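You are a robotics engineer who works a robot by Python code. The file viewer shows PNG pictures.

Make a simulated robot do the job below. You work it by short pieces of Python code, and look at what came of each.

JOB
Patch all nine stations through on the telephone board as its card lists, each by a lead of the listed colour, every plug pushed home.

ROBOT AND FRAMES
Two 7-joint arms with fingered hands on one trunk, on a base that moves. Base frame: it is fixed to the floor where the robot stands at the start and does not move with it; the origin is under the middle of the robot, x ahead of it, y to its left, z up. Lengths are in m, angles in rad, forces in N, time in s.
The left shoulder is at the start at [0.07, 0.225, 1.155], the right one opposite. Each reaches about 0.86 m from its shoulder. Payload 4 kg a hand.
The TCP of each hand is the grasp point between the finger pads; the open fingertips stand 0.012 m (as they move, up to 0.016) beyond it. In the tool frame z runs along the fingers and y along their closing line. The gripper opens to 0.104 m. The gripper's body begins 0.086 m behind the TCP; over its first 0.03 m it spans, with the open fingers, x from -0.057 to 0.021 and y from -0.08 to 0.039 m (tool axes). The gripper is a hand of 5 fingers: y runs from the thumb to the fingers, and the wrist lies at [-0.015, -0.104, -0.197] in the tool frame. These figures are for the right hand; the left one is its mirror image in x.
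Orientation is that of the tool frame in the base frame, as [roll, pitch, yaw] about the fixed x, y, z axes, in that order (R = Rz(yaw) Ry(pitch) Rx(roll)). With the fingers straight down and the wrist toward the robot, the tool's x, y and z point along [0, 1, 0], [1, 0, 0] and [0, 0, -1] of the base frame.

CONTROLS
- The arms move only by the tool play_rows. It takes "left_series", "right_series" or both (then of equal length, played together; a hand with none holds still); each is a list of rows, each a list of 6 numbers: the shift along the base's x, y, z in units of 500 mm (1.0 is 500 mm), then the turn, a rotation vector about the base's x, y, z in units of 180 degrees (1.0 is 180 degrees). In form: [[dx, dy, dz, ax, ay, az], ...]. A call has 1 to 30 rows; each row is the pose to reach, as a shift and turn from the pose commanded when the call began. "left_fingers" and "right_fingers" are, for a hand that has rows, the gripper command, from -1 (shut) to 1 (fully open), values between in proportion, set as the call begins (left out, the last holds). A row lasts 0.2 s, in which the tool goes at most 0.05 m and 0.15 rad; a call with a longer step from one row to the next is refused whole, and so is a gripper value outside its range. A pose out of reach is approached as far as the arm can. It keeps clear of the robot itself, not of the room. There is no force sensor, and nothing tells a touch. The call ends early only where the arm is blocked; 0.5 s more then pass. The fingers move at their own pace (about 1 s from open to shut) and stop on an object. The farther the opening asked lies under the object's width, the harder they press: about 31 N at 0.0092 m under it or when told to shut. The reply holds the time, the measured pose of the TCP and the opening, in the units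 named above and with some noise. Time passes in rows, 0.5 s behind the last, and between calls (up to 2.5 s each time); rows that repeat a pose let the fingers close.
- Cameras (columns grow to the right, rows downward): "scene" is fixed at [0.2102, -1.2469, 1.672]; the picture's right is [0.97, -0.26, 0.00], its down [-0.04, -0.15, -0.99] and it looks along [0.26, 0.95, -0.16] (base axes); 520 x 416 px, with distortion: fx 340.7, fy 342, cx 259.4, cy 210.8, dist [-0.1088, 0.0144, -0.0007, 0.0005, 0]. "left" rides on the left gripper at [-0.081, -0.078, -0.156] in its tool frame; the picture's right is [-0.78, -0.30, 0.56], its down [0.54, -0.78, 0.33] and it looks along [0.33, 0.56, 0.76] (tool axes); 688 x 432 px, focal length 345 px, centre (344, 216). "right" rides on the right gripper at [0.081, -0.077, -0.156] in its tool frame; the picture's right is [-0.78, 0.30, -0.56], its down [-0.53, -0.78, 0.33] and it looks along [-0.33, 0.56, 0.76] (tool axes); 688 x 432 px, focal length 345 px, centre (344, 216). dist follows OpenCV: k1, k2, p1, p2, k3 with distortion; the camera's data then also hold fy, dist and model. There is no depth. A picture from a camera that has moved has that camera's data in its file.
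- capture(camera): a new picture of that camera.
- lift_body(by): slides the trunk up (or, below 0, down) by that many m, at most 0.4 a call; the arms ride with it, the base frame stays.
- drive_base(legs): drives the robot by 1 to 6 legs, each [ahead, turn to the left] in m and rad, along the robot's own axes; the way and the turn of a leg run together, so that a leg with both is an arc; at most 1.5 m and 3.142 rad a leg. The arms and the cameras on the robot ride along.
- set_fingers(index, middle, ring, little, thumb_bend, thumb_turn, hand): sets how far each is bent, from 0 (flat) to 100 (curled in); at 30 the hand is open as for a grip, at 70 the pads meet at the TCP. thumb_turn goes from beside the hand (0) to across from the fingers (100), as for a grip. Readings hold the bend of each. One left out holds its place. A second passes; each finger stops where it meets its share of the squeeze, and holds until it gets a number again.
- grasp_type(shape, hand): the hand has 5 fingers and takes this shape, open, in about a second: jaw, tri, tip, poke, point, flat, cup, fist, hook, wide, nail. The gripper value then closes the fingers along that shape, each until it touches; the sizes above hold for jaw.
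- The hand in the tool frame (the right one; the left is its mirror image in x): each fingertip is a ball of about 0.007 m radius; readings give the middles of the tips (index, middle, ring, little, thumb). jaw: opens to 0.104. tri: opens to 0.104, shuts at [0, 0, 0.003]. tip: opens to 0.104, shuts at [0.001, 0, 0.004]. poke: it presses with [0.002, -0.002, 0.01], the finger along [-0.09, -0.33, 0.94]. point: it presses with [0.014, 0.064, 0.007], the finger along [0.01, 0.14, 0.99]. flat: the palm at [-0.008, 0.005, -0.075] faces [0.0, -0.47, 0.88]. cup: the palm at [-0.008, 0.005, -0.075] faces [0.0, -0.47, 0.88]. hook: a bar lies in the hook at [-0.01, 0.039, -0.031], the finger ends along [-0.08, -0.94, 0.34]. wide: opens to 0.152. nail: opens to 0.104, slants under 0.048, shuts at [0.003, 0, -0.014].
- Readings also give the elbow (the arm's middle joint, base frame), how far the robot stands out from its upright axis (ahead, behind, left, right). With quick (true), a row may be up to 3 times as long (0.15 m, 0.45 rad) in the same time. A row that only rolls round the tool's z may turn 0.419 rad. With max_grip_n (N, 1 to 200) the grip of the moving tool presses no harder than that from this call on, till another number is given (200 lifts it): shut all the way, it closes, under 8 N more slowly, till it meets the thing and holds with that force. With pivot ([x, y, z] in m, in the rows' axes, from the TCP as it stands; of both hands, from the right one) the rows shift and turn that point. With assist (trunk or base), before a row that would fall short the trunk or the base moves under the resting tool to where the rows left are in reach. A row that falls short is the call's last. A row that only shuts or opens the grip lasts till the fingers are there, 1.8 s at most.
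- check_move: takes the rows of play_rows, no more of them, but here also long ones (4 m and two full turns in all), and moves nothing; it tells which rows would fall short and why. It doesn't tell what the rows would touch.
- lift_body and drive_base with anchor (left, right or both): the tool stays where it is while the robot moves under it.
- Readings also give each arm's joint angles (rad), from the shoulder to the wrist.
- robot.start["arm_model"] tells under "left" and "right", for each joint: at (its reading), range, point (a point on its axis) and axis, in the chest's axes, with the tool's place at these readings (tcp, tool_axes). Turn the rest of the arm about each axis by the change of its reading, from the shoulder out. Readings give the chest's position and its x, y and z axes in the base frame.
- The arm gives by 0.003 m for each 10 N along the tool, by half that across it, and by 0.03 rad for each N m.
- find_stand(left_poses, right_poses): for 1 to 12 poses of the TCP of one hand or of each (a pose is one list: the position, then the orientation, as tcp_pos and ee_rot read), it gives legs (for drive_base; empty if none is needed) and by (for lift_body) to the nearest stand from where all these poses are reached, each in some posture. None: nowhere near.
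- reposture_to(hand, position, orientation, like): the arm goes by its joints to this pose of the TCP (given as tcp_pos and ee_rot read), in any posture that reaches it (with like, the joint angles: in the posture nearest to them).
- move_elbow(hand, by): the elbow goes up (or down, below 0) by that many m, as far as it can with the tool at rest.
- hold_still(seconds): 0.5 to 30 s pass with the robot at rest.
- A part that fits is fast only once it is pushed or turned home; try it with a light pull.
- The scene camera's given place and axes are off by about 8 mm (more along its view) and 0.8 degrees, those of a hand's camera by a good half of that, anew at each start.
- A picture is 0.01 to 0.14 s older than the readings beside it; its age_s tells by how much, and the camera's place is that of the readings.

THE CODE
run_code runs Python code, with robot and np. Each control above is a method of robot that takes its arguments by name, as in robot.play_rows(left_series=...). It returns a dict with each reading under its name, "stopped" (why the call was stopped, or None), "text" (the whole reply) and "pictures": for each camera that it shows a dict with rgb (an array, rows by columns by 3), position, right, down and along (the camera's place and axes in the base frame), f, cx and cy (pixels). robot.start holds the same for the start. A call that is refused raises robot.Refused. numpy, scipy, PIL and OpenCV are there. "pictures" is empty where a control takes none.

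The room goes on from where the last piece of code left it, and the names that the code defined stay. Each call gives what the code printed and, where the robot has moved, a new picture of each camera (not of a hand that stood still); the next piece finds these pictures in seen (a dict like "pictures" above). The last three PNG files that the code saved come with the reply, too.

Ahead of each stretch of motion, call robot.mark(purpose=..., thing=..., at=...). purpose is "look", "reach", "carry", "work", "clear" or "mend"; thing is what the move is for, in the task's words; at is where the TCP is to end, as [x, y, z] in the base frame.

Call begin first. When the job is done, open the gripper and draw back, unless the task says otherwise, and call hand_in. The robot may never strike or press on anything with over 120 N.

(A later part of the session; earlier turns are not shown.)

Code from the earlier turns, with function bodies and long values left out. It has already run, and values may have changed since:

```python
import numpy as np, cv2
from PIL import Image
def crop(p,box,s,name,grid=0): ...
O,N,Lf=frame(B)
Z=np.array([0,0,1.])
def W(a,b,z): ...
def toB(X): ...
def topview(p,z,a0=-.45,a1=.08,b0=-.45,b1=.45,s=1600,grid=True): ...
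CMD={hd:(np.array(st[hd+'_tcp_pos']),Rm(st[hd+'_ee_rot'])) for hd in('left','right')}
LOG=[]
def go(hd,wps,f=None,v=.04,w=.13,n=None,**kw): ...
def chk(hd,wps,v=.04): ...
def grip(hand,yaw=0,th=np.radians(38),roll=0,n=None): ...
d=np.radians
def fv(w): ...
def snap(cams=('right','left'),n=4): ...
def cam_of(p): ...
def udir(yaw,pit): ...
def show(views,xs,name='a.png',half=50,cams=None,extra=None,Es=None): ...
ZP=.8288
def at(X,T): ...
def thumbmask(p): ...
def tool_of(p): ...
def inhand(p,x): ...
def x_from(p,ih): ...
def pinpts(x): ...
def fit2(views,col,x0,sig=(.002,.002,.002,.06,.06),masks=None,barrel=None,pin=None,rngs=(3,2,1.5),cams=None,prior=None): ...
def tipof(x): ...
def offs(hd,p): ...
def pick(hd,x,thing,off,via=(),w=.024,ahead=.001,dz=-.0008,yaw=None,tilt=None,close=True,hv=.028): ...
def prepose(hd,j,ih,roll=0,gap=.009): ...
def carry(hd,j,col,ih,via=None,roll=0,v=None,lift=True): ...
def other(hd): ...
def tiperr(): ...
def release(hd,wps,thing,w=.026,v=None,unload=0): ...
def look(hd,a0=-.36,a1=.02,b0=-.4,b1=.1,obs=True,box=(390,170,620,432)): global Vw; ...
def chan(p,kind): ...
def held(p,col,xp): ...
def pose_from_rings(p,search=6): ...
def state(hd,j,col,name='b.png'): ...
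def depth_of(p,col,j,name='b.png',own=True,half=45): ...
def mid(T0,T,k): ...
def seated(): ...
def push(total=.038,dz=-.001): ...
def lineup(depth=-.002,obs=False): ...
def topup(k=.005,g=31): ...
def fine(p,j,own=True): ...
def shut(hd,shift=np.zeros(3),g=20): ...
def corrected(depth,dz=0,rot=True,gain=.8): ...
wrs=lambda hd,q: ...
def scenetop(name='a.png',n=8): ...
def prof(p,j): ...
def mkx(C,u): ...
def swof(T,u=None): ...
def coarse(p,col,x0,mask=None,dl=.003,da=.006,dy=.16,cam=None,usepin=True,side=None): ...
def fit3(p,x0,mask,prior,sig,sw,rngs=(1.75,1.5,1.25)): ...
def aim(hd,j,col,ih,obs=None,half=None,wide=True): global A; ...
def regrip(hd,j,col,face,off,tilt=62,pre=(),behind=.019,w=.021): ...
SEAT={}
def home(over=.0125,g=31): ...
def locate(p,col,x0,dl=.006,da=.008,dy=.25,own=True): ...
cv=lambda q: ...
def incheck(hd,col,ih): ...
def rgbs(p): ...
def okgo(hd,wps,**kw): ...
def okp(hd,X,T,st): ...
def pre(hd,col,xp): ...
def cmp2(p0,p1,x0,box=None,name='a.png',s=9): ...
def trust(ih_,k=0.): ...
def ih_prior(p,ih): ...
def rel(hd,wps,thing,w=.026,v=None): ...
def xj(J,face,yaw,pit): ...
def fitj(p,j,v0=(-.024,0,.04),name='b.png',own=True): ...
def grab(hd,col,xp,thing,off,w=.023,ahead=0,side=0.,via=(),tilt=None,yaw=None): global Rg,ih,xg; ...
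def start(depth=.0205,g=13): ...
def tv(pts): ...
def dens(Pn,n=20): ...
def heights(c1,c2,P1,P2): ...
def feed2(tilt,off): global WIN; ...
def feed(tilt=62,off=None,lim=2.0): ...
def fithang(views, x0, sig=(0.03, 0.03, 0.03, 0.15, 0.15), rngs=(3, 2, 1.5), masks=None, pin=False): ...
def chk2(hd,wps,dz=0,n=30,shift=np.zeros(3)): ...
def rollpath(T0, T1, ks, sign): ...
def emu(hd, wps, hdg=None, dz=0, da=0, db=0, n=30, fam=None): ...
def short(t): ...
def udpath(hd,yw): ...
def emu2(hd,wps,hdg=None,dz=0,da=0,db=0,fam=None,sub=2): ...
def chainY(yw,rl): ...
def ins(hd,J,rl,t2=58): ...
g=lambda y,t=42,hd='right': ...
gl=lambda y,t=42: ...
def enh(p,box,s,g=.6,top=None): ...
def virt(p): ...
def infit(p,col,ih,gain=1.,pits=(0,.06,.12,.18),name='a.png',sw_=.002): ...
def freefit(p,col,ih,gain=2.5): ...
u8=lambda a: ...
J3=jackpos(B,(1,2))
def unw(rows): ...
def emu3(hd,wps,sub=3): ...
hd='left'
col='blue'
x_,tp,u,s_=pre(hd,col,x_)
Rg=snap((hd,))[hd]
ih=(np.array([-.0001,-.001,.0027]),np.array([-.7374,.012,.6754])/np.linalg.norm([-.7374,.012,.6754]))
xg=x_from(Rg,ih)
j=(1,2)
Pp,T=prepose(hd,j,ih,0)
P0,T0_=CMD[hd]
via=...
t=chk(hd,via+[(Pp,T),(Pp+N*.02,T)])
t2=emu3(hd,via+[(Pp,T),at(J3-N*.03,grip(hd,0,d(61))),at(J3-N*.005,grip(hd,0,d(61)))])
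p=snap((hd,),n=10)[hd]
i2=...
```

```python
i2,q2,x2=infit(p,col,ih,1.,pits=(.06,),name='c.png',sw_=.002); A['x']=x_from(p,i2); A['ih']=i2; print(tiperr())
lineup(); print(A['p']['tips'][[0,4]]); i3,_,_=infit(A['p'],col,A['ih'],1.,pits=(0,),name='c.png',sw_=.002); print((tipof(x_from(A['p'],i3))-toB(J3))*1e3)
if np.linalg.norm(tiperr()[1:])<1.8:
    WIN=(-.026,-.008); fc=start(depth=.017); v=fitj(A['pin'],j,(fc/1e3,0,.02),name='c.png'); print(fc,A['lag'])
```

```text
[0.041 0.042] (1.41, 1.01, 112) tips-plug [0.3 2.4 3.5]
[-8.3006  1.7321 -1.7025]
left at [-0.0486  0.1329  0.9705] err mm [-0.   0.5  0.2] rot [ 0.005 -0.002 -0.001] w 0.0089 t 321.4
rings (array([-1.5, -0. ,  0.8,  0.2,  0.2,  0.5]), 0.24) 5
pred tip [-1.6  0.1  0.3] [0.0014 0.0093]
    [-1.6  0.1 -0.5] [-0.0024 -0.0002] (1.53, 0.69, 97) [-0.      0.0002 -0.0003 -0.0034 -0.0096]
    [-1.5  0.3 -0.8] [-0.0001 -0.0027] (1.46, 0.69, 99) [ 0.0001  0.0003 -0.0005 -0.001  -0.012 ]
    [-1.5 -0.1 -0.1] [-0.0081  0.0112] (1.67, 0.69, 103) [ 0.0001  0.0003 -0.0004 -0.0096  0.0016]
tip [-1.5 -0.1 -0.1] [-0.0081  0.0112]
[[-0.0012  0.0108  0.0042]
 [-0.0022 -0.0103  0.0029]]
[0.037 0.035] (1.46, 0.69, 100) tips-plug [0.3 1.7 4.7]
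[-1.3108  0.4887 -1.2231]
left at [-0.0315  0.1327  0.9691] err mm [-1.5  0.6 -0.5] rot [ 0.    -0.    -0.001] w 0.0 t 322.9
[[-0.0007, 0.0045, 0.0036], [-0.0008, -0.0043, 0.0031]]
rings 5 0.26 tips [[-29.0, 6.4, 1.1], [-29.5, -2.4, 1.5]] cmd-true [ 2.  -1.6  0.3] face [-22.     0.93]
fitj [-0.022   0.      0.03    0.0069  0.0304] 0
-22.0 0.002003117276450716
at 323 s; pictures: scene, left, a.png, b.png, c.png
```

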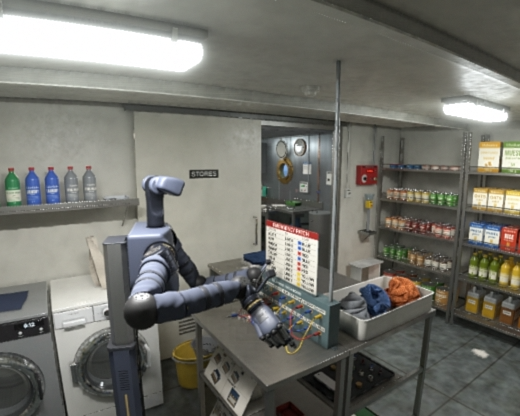

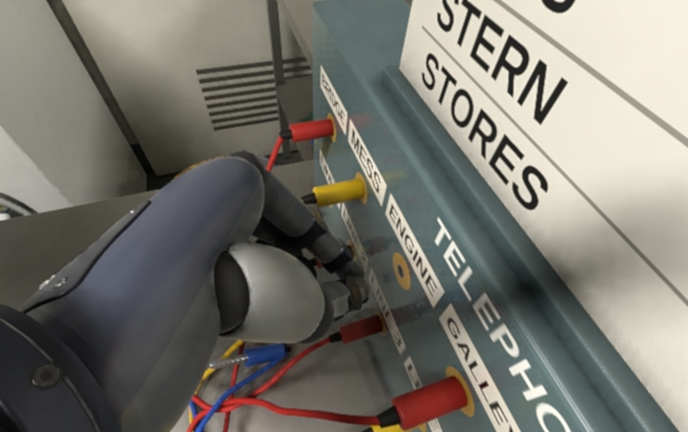

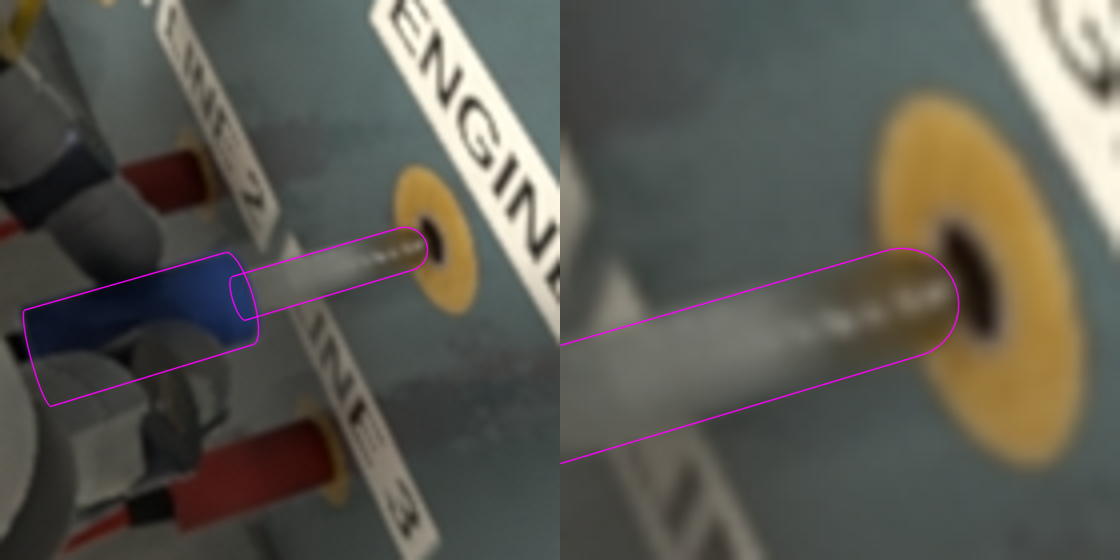

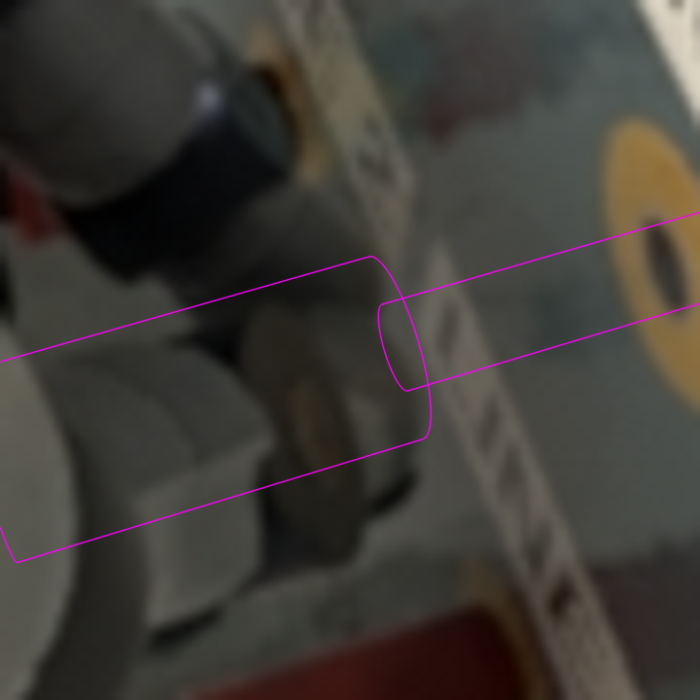

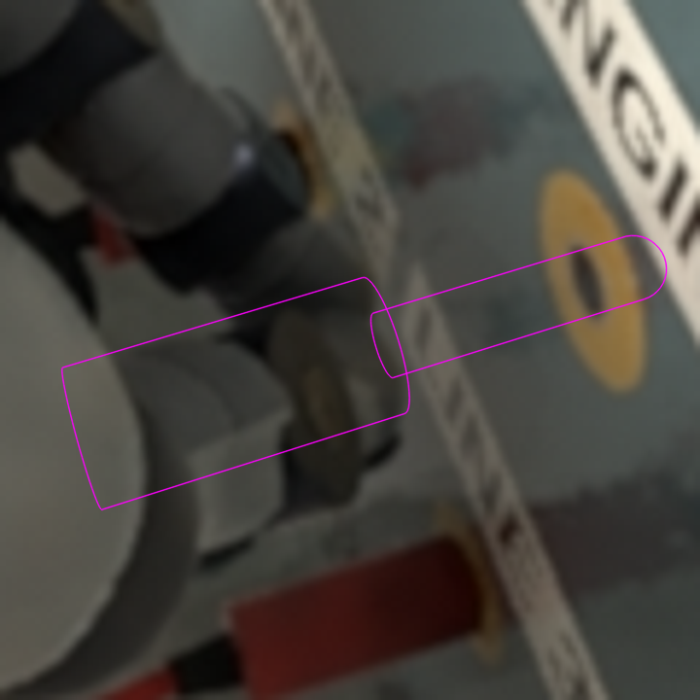

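```python
S1=snap(('left','scene'),n=8); p=S1['left']; print(pose_from_rings(p)[1:]); crop(p,(160,290,420,432),6,'a.png')
Image.fromarray(topview(cam_of(p),ZP,a0=-.3,a1=.02,b0=0,b1=.38,s=2400)).save('b.png'); crop(S1['scene'],(210,270,310,350),10,'c.png')
```

```text
(array([-1.6, -0.5,  0.9,  0.4, -0.1,  0.5]), 0.28)
at 323 s; pictures: a.png, b.png, c.png
```

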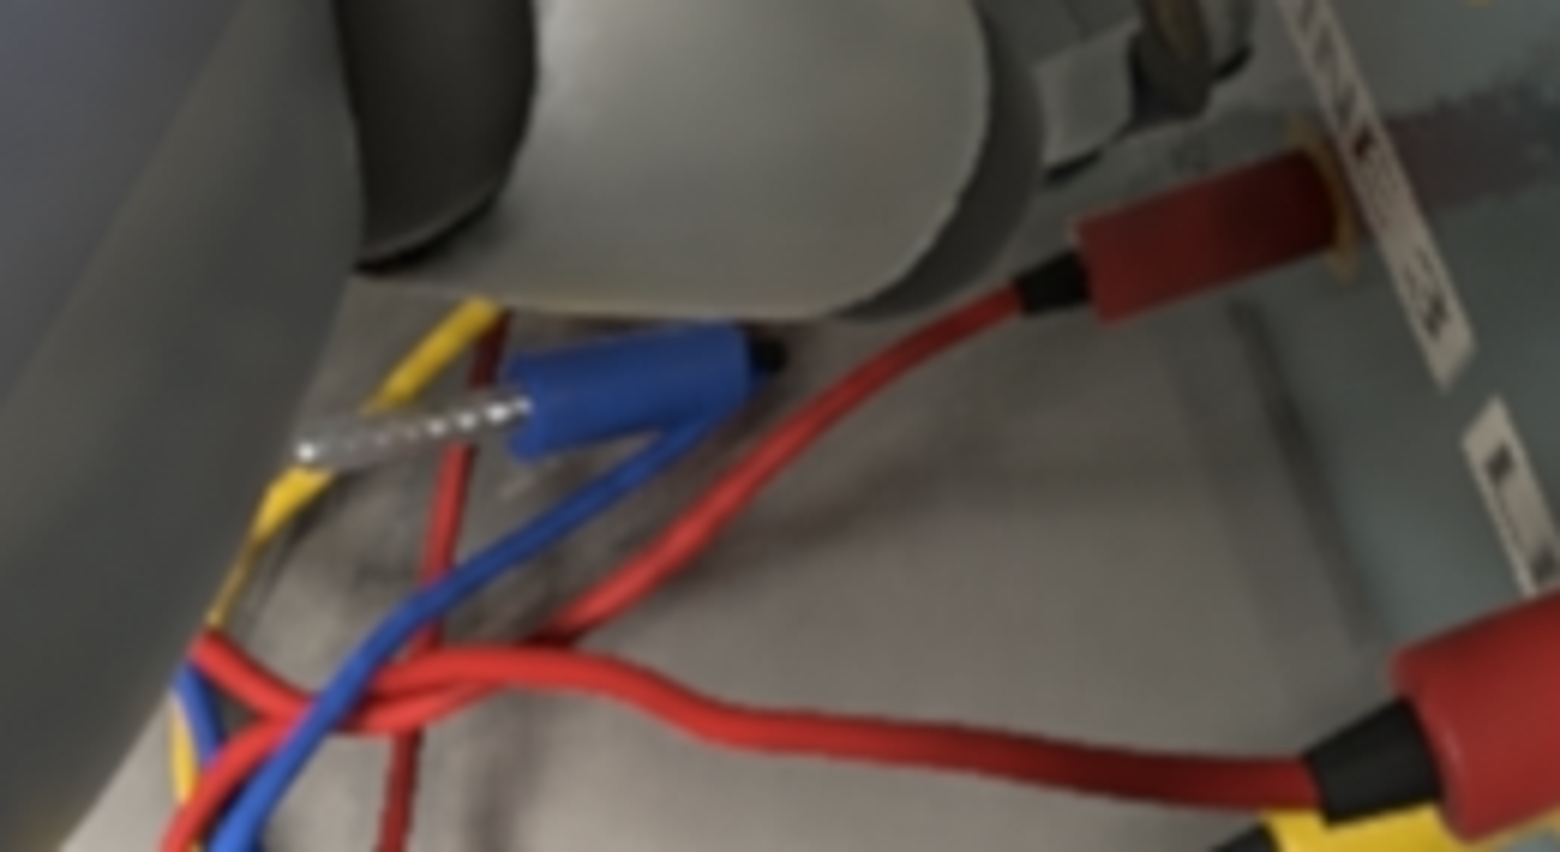

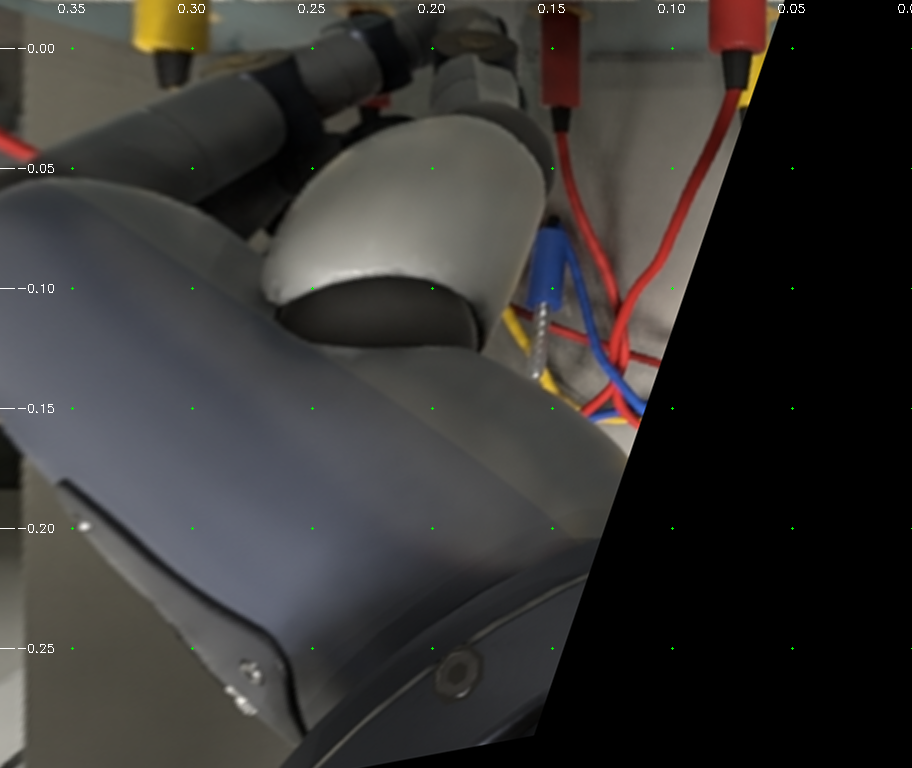

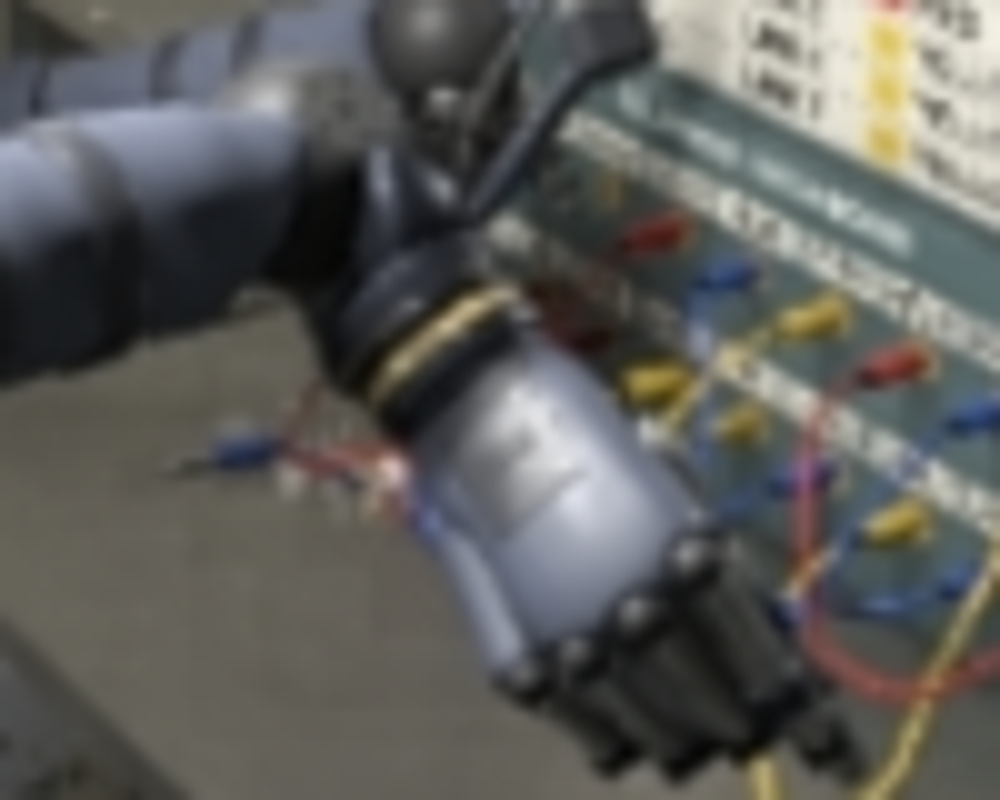

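```python
P,T=CMD[hd]; Pv=W(-.265,.135,.95); Tv=grip(hd,d(-8),d(38))
robot.mark(purpose='mend',thing='the fallen blue plug',at=Pv.tolist())
okgo(hd,[(P-N*.03+Z*.012,T),(W(-.15,.135,.975),T),(Pv,Tv)],f=fv(.024),v=[.02,.04,.04])
S2=snap(('left',),n=8); p=S2['left']; print(pose_from_rings(p)[1:],len(p['rings'])); crop(p,(300,100,600,400),5,'a.png')
Image.fromarray(topview(cam_of(p),ZP,a0=-.3,a1=.02,b0=-.1,b1=.36,s=3000)).save('b.png')
```

```text
left at [-0.2674  0.1376  0.9488] err mm [-2.4  2.6 -1.2] rot [-0.001  0.004 -0.002] w 0.0227 t 324.9
(array([-0.8, -0. ,  0.4, -0.2,  0.1, -0.4]), 0.09) 5
at 325 s; pictures: scene, left, a.png, b.png
```

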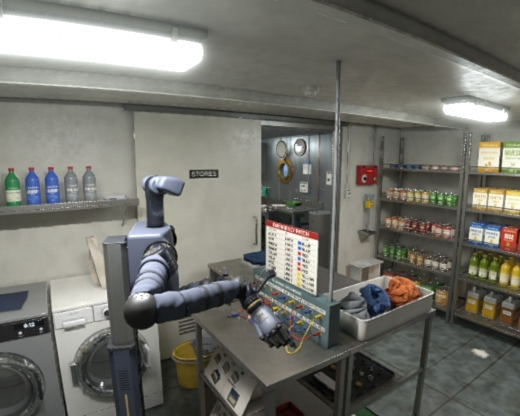

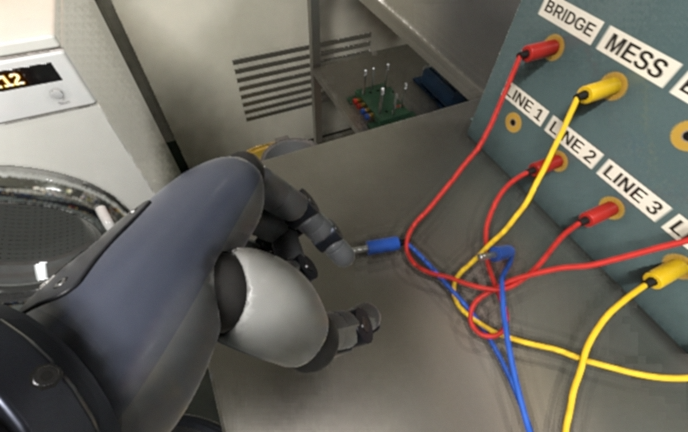

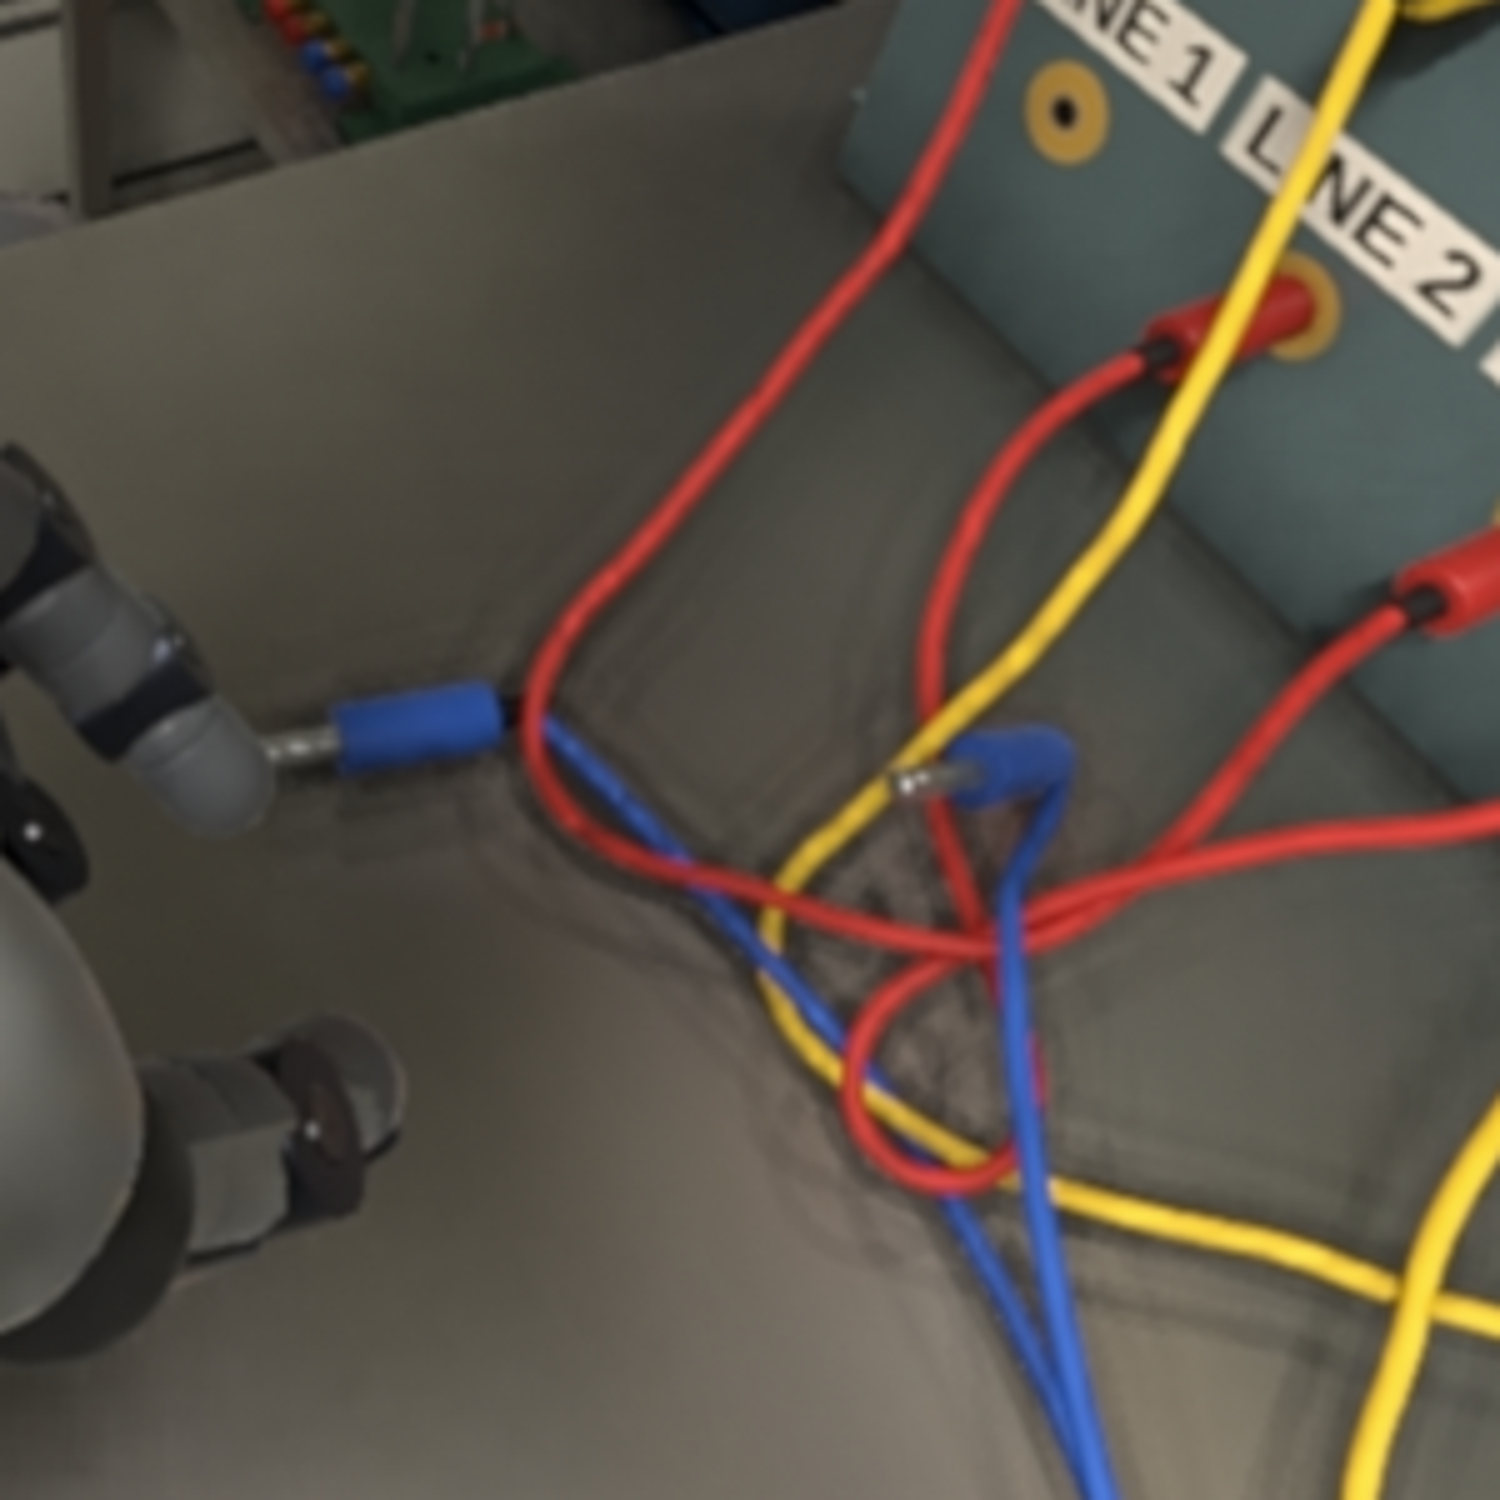

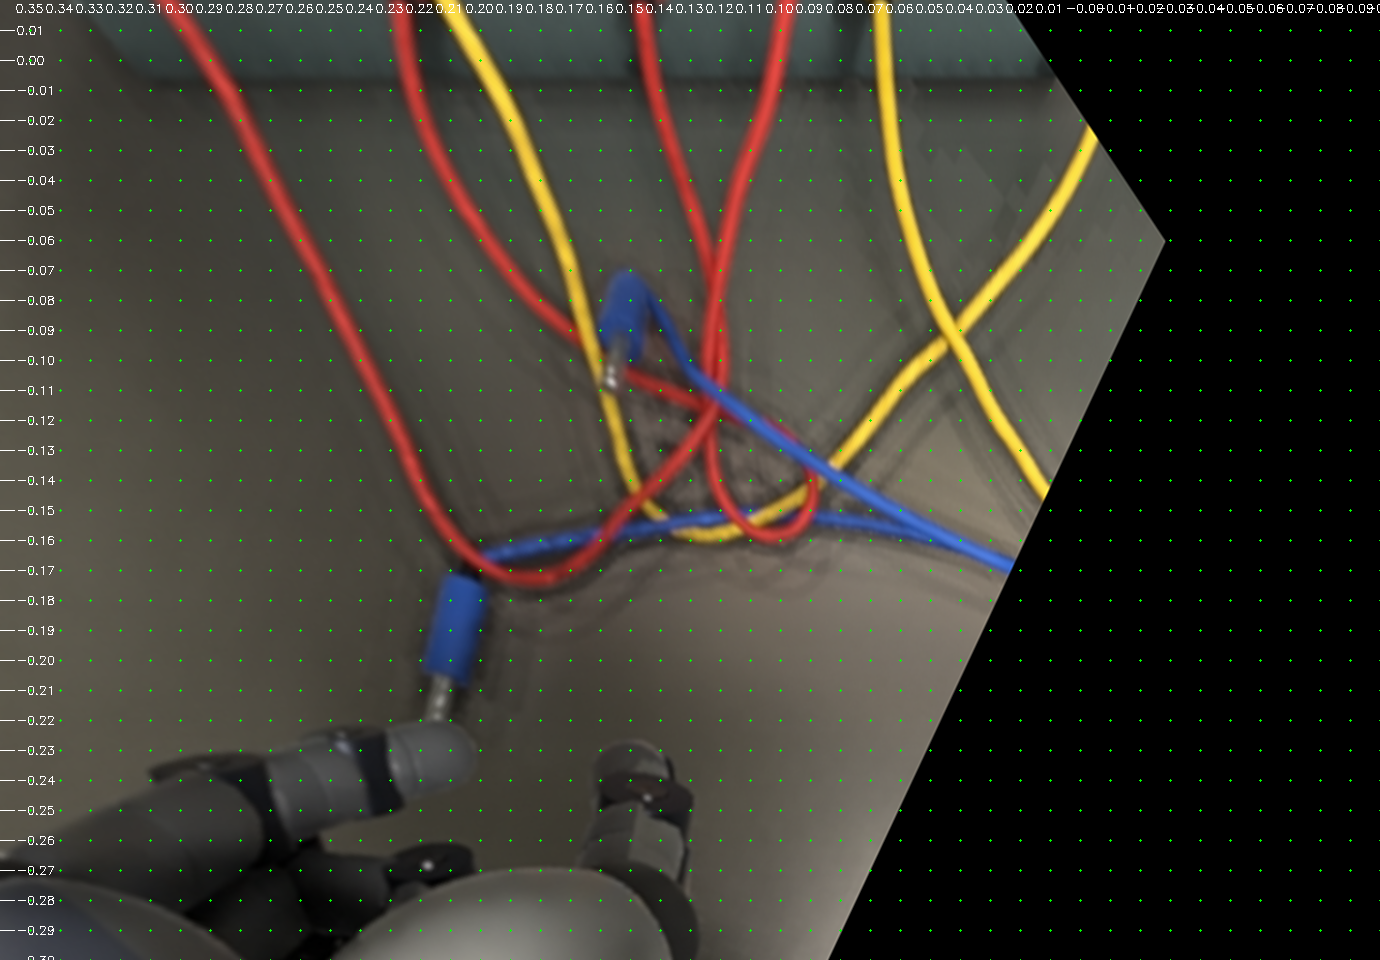

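```python
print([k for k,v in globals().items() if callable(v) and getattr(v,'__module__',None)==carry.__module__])
c1=cam_of(S1['left']); c2=cam_of(S2['left'])
def ray_(c,uv):
    v=c['along']+c['right']*(uv[0]-c['cx'])/c['f']+c['down']*(uv[1]-c['cy'])/c['f']; return np.array(c['position']),v/np.linalg.norm(v)
def tri_(cs,uvs):
    A_=np.zeros((3,3)); b_=np.zeros(3); rs=[ray_(c,uv) for c,uv in zip(cs,uvs)]
    for o,v in rs: M=np.eye(3)-np.outer(v,v); A_+=M; b_+=M@o
    X=np.linalg.solve(A_,b_); return X,max(np.linalg.norm(np.cross(X-o,v)) for o,v in rs)
z1=lambda x,y:(160+x/6-.5,290+y/6-.5); z2=lambda x,y:(300+x/5-.5,100+y/5-.5)
for nm,a_,b_ in[('tip ball',(312,450),(910,780)),('face',(530,408),(985,772)),('rear',(745,368),(1045,758))]:
    X,e=tri_([c1,c2],[z1(*a_),z2(*b_)]); print(nm,toB(X).round(4),round(e*1e3,2))
from scipy.interpolate import interp1d
def curve(pts,n=200):
    pts=np.array(pts,float); s=np.r_[0,np.cumsum(np.linalg.norm(np.diff(pts,axis=0),axis=1))]; return interp1d(s,pts,axis=0)(np.linspace(0,s[-1],n))
def tricord(p1,p2):
    C2=curve([z2(*q) for q in p2],400)
    for q in p1:
        r=[tri_([c1,c2],[z1(*q),w]) for w in C2]; r=[x for x in r if .815<x[0][2]<1]
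        X,e=min(r,key=lambda x:x[1]); print('   ',toB(X).round(3),round(e*1e3,2))
print('blue'); tricord([(700,425),(600,500),(500,555),(410,615),(320,725),(235,840)],[(1058,795),(1010,890),(1012,1000),(1035,1190),(1070,1380),(1105,1495)])
print('yellow'); tricord([(490,305),(400,385),(290,490),(240,570)],[(1380,10),(1200,400),(1130,520),(1020,660),(900,770),(790,880),(765,950),(800,1040),(880,1110)])
print('redL2'); tricord([(495,335),(450,490),(430,620),(395,830)],[(1140,360),(1020,450),(950,560),(928,680),(945,830),(985,960),(1035,1080)])
print('redL3'); tricord([(1010,300),(880,370),(750,480),(650,575),(560,630)],[(1400,610),(1300,700),(1190,840),(1100,910),(1000,950)])
print('redT4'); tricord([(1300,785),(1000,745),(740,725),(600,675),(450,668)],[(1500,815),(1300,840),(1150,875),(1040,905),(950,960),(880,1000)])
```

```text
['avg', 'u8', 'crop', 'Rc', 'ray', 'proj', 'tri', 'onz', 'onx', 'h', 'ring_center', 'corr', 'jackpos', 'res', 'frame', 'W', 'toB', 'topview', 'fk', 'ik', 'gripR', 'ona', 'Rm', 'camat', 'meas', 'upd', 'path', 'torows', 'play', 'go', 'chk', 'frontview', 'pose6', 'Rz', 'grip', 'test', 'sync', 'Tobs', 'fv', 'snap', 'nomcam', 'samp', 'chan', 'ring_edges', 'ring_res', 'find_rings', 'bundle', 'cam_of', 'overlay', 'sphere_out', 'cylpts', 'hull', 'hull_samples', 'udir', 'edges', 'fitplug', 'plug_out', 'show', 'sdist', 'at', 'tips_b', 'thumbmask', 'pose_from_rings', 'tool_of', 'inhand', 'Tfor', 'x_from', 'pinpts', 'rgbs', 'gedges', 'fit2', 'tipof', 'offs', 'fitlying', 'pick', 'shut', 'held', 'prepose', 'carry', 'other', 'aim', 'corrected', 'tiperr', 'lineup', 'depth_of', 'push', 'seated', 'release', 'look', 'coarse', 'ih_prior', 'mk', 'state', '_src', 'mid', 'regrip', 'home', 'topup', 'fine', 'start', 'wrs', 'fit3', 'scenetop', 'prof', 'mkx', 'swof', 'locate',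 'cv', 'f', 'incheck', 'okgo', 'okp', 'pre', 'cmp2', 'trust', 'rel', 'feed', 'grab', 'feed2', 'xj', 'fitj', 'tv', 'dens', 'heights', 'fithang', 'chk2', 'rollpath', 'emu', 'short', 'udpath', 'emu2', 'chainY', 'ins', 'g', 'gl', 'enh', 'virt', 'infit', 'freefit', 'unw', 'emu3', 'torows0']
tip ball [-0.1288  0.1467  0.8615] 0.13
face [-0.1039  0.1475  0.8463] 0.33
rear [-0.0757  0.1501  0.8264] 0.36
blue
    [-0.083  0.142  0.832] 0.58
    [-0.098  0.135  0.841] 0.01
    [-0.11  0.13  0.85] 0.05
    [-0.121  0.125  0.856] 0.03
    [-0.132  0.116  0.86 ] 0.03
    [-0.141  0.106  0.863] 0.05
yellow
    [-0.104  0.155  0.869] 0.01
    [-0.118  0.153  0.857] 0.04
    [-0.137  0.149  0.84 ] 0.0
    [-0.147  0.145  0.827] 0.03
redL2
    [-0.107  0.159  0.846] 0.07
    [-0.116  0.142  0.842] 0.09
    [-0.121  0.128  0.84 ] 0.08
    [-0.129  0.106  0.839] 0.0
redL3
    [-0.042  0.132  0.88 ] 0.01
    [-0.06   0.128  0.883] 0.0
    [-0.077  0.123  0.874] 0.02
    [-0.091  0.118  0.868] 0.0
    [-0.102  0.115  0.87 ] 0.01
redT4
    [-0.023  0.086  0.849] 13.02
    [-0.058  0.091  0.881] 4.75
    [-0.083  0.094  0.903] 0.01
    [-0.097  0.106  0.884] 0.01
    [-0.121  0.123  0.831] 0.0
at 325 s; pictures: none, as the robot has not moved
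```

```python
Xp=W(-.125,.147,.859); Tp=grip(hd,d(-5),d(18))
base=[at(Xp+Z*.05,Tp),at(Xp,Tp),at(W(-.17,.14,.92),Tp),at(W(-.30,.10,.86),Tp)]
for (a_,b_) in[(-.27,.10),(-.25,.12),(-.27,.05)]:
  for tl in(30,36,42):
    X=W(a_,b_,ZP); Tq=grip(hd,d(-185),d(tl))
    print(a_,b_,tl,emu3(hd,base+[at(X+Z*.09,grip(hd,d(-90),d(20))),at(X+Z*.05,Tq),at(X,Tq),at(X+Z*.05,Tq),at(W(-.21,.11,.965),grip(hd,d(-70),d(30))),at(J3-N*.05,grip(hd,0,d(tl))),at(J3-N*.005,grip(hd,0,d(61)))],sub=2))
```

```text
-0.27 0.1 30 every row is in reach
-0.27 0.1 36 every row is in reach
-0.27 0.1 42 every row is in reach
-0.25 0.12 30 every row is in reach
-0.25 0.12 36 every row is in reach
-0.25 0.12 42 every row is in reach
-0.27 0.05 30 every row is in reach
-0.27 0.05 36 every row is in reach
-0.27 0.05 42 every row is in reach
at 325 s; pictures: scene
```

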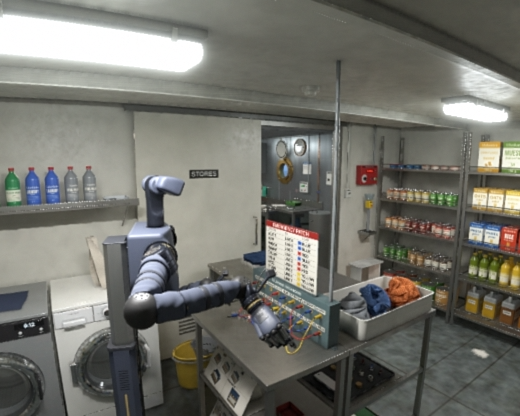

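```python
x0=np.array([-.0910,.1487,.8375,d(182),d(32)])
V=[S1['left'],S2['left']]
xf,sd,n,Es=fit2(V,col,x0,sig=(.003,.003,.003,.1,.1),masks=[thumbmask(q) for q in V],rngs=(2,1.5,1.5)); print(xf,np.degrees(xf[3:]),sd,n,tipof(xf)); show(V,[xf,xf],'a.png',half=[45,35])
```

```text
[-0.0921  0.1493  0.8372  3.1915  0.5376] [182.8605  30.8023] [0.0001 0.0001 0.0002 0.0046 0.0065] [(41, 41), (52, 9)] [-0.1308  0.1474  0.8603]
at 325 s; pictures: a.png
```

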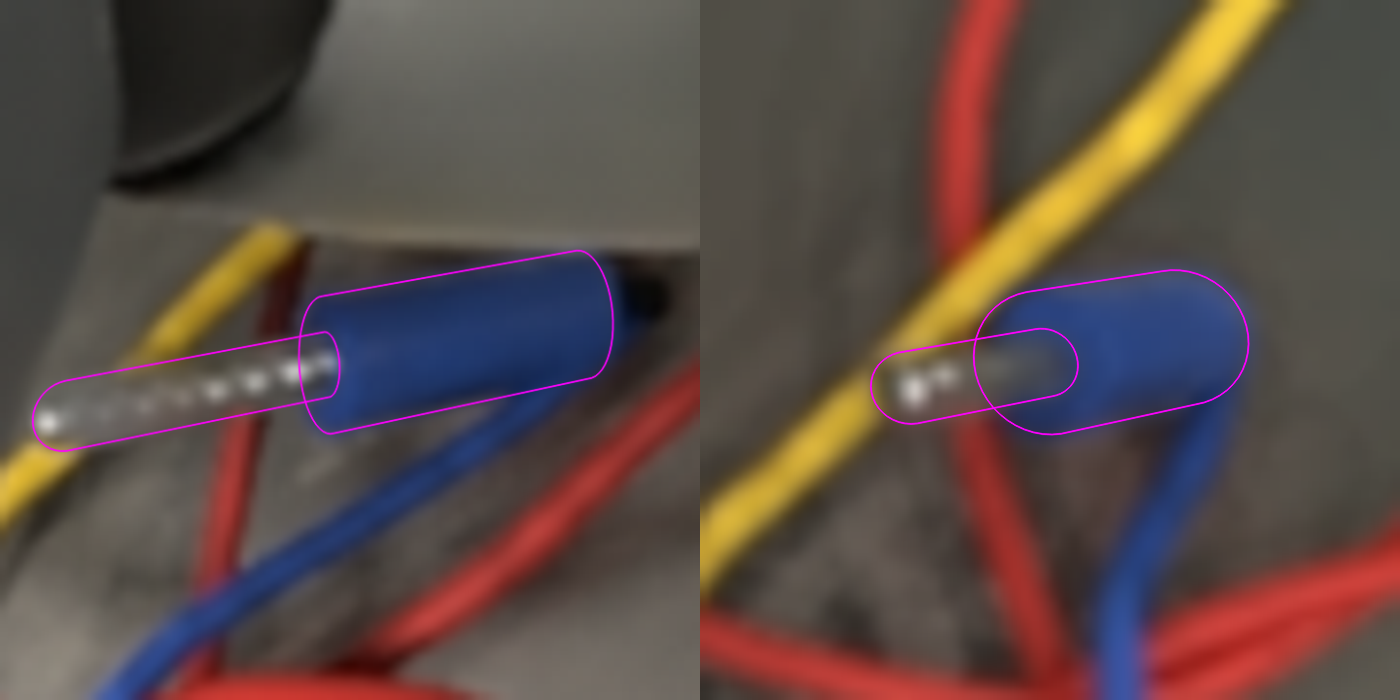

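```python
uf=udir(xf[3],xf[4]); Xp=W(*tipof(xf))-uf*.007+Lf*.002; Tp=grip(hd,d(2),d(18)); off=-N*.0005+Z*.0008
robot.mark(purpose='mend',thing='the fallen blue plug',at=at(Xp,Tp)[0].tolist())
okgo(hd,[at(Xp+Z*.055-N*.02,Tp),at(Xp+Z*.016-off,Tp)],f=fv(.013),v=[.035,.018])
S3=snap((hd,),n=6); p=S3[hd]; print(pose_from_rings(p)[1:],len(p['rings'])); P,T=tool_of(p)
print('tips-target',[((toB(P+T@t)-toB(Xp))*1e3).round(1).tolist() for t in p['tips'][[0,4]]],offs(hd,p))
show([p],[xf],'a.png',half=[80])
```

```text
left at [-0.1255  0.15    0.8737] err mm [-0.1 -0.2 -1.5] rot [0.006 0.    0.001] w 0.0107 t 326.8
(array([-2. ,  0.1,  1.1,  0.1, -0.8,  0. ]), 0.14) 3
tips-target [[-2.2, 12.9, 13.6], [-1.7, -13.0, 14.5]] (array([-0.0023, -0.0006, -0.0011]), array([0.0052, 0.0012, 0.0026]))
at 327 s; pictures: scene, left, a.png
```

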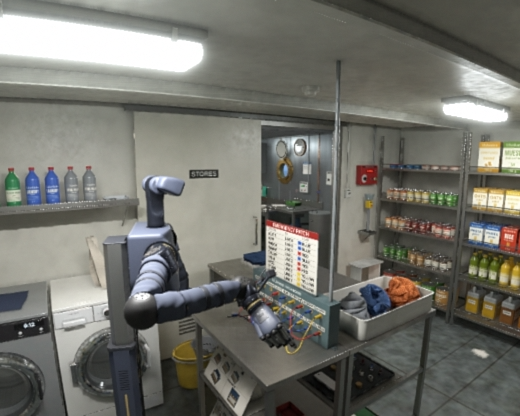

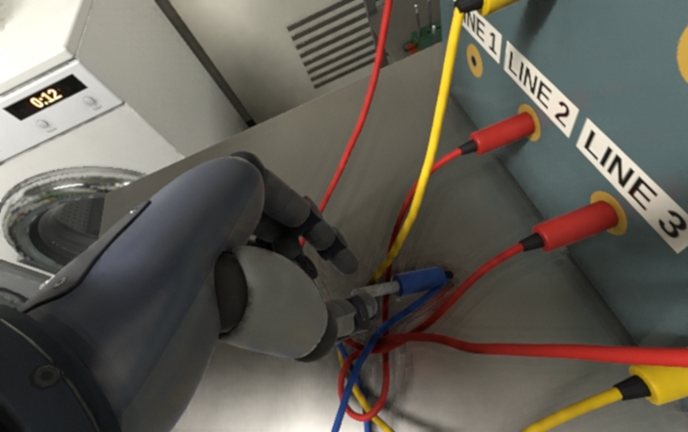

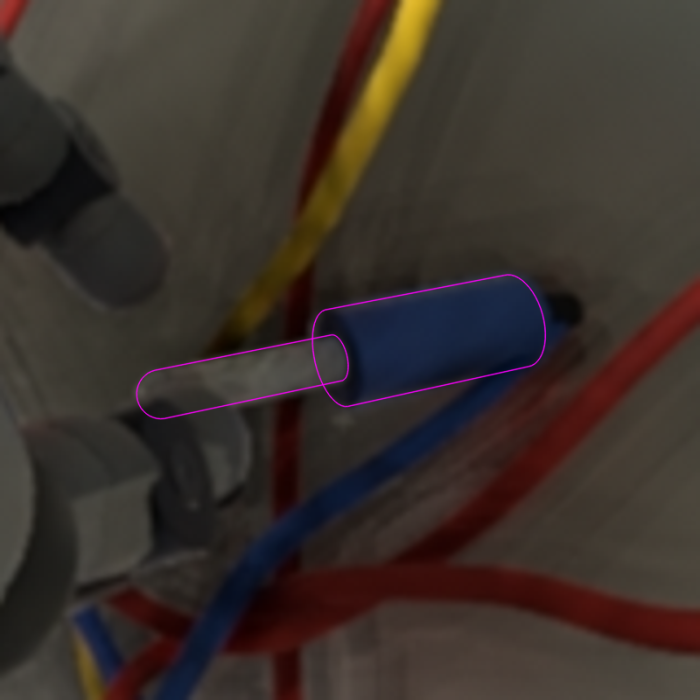

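```python
V=[S1['left'],S2['left'],S3['left']]
xf,sd,n,Es=fit2(V,col,xf,sig=(.003,.003,.003,.1,.1),masks=[thumbmask(q) for q in V],rngs=(1.5,1.5)); print(xf,n,tipof(xf))
uf=udir(xf[3],xf[4]); Xp=W(*tipof(xf))-uf*.0075+Lf*.002
P,T=tool_of(S3[hd]); e=Xp-(P+T@S3[hd]['tips'][[0,4]].mean(0)); P,T=CMD[hd]
go(hd,[(P+e-Z*.0003,T)],n=2)
S4=snap((hd,),n=6); p=S4[hd]; print(pose_from_rings(p)[1:],len(p['rings'])); P,T=tool_of(p)
print('tips-target',[((toB(P+T@t)-toB(Xp))*1e3).round(1).tolist() for t in p['tips'][[0,4]]],p['tips'][[0,4]])
q=dict(p); q['rgb']=np.clip(np.asarray(p['rgb'],float)*2,0,255); show([q],[xf],'a.png',half=[70])
```

```text
[-0.0918  0.1493  0.837   3.1876  0.5282] [(40, 40), (52, 10), (90, 26)] [-0.1307  0.1475  0.8597]
left at [-0.1237  0.151   0.8582] err mm [-0.9  0.6 -1.9] rot [0.004 0.003 0.002] w 0.0107 t 327.5
(array([-1.6,  0.2,  0.8,  0.1, -0.5, -0. ]), 0.13) 3
tips-target [[-0.3, 14.4, -0.1], [0.3, -11.5, 0.8]] [[ 0.0001  0.0122  0.0041]
 [ 0.0002 -0.0137  0.003 ]]
at 328 s; pictures: scene, left, a.png
```

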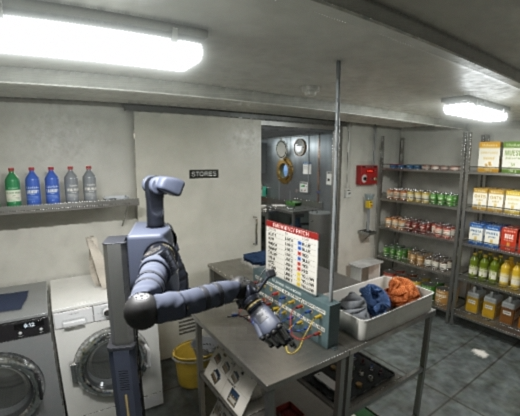

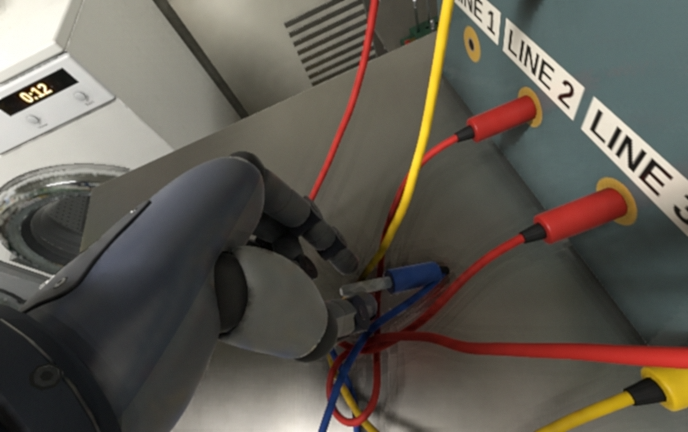

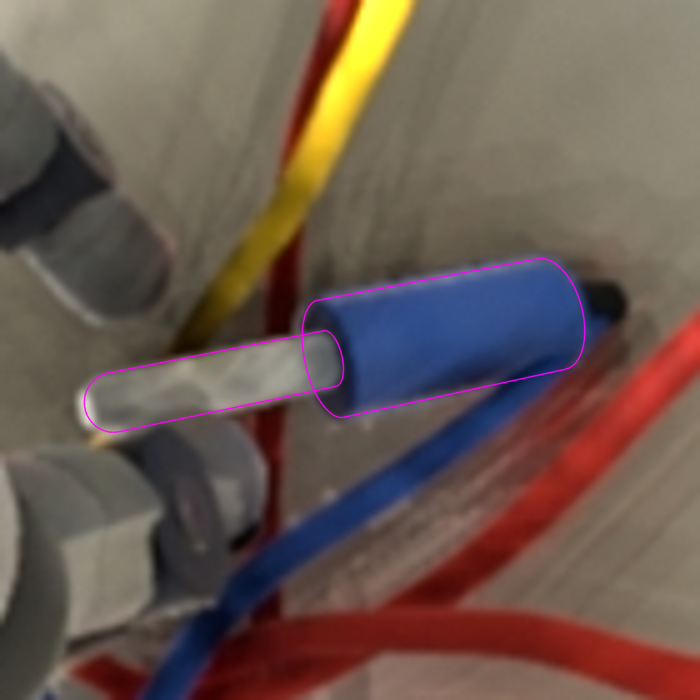

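```python
shut(hd,-Lf*.001-Z*.0003,g=6)
S5=snap((hd,),n=6); p=S5[hd]; pose_from_rings(p); P,T=tool_of(p)
print('tips-target',[((toB(P+T@t)-toB(Xp))*1e3).round(1).tolist() for t in p['tips'][[0,4]]])
xf2,sd,n,Es=fit2([p],col,xf,sig=(.002,.002,.002,.06,.06),masks=[thumbmask(p)],rngs=(3,2,1.5)); print(xf2,tipof(xf2))
q=dict(p); q['rgb']=np.clip(np.asarray(p['rgb'],float)*2,0,255); show([q],[xf2],'a.png',half=[70])
```

```text
left at [-0.1223  0.149   0.8587] err mm [ 0.5 -0.3 -1.1] rot [ 0.004 -0.003  0.003] w 0.0 t 328.6
[[-0.0021, 0.0051, 0.0033], [0.0007, -0.0042, 0.0034]]
tips-target [[2.8, 6.4, 1.1], [0.5, -2.9, 0.1]]
[-0.0904  0.145   0.8371  3.0527  0.4931] [-0.13    0.1485  0.8585]
at 329 s; pictures: scene, left, a.png
```

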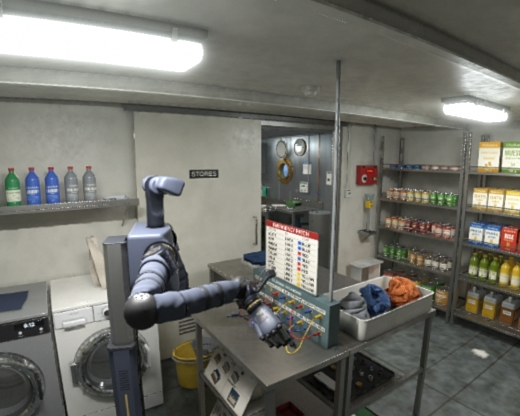

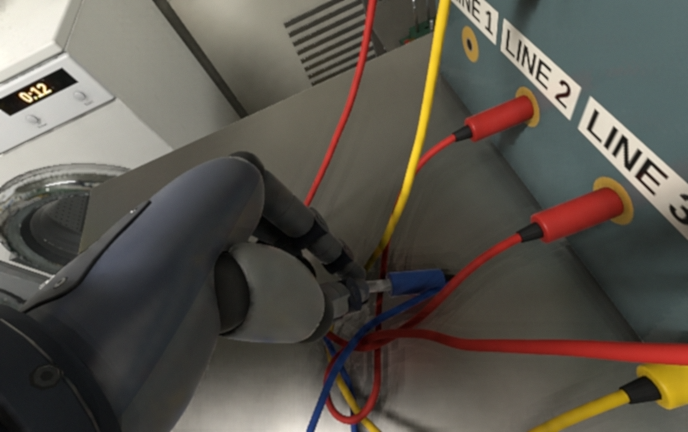

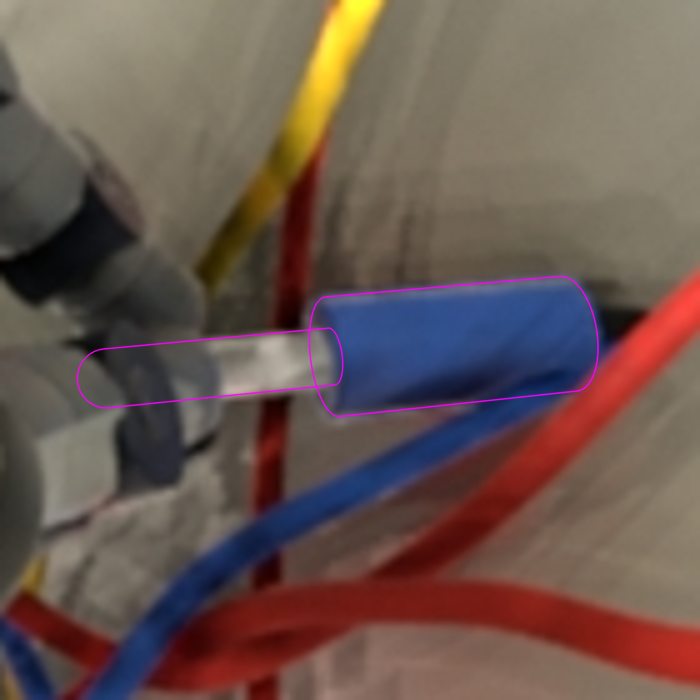

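```python
P,T=tool_of(S5[hd]); mid_=P+T@S5[hd]['tips'][[0,4]].mean(0); Pc,Tc=CMD[hd]
to=lambda a,b,z:(Pc+W(a,b+.002,z)-mid_,Tc)
robot.mark(purpose='mend',thing='the fallen blue plug',at=to(-.092,.148,.838)[0].tolist())
okgo(hd,[to(-.123,.146,.866),to(-.118,.1405,.867),to(-.094,.1405,.860)],v=[.01,.008,.012])
S6=snap((hd,),n=6); p=S6[hd]; pose_from_rings(p); P,T=tool_of(p); print([toB(P+T@t).round(4) for t in p['tips'][[0,4]]])
q=dict(p); q['rgb']=np.clip(np.asarray(p['rgb'],float)*2,0,255); show([q],[xf2],'a.png',half=[100])
```

```text
left at [-0.0945  0.1408  0.8627] err mm [-0.3  0.6 -0.5] rot [0.002 0.001 0.001] w 0.0 t 330.1
[array([-0.093 ,  0.1454,  0.8599]), array([-0.0948,  0.1379,  0.8602])]
at 330 s; pictures: scene, left, a.png
```

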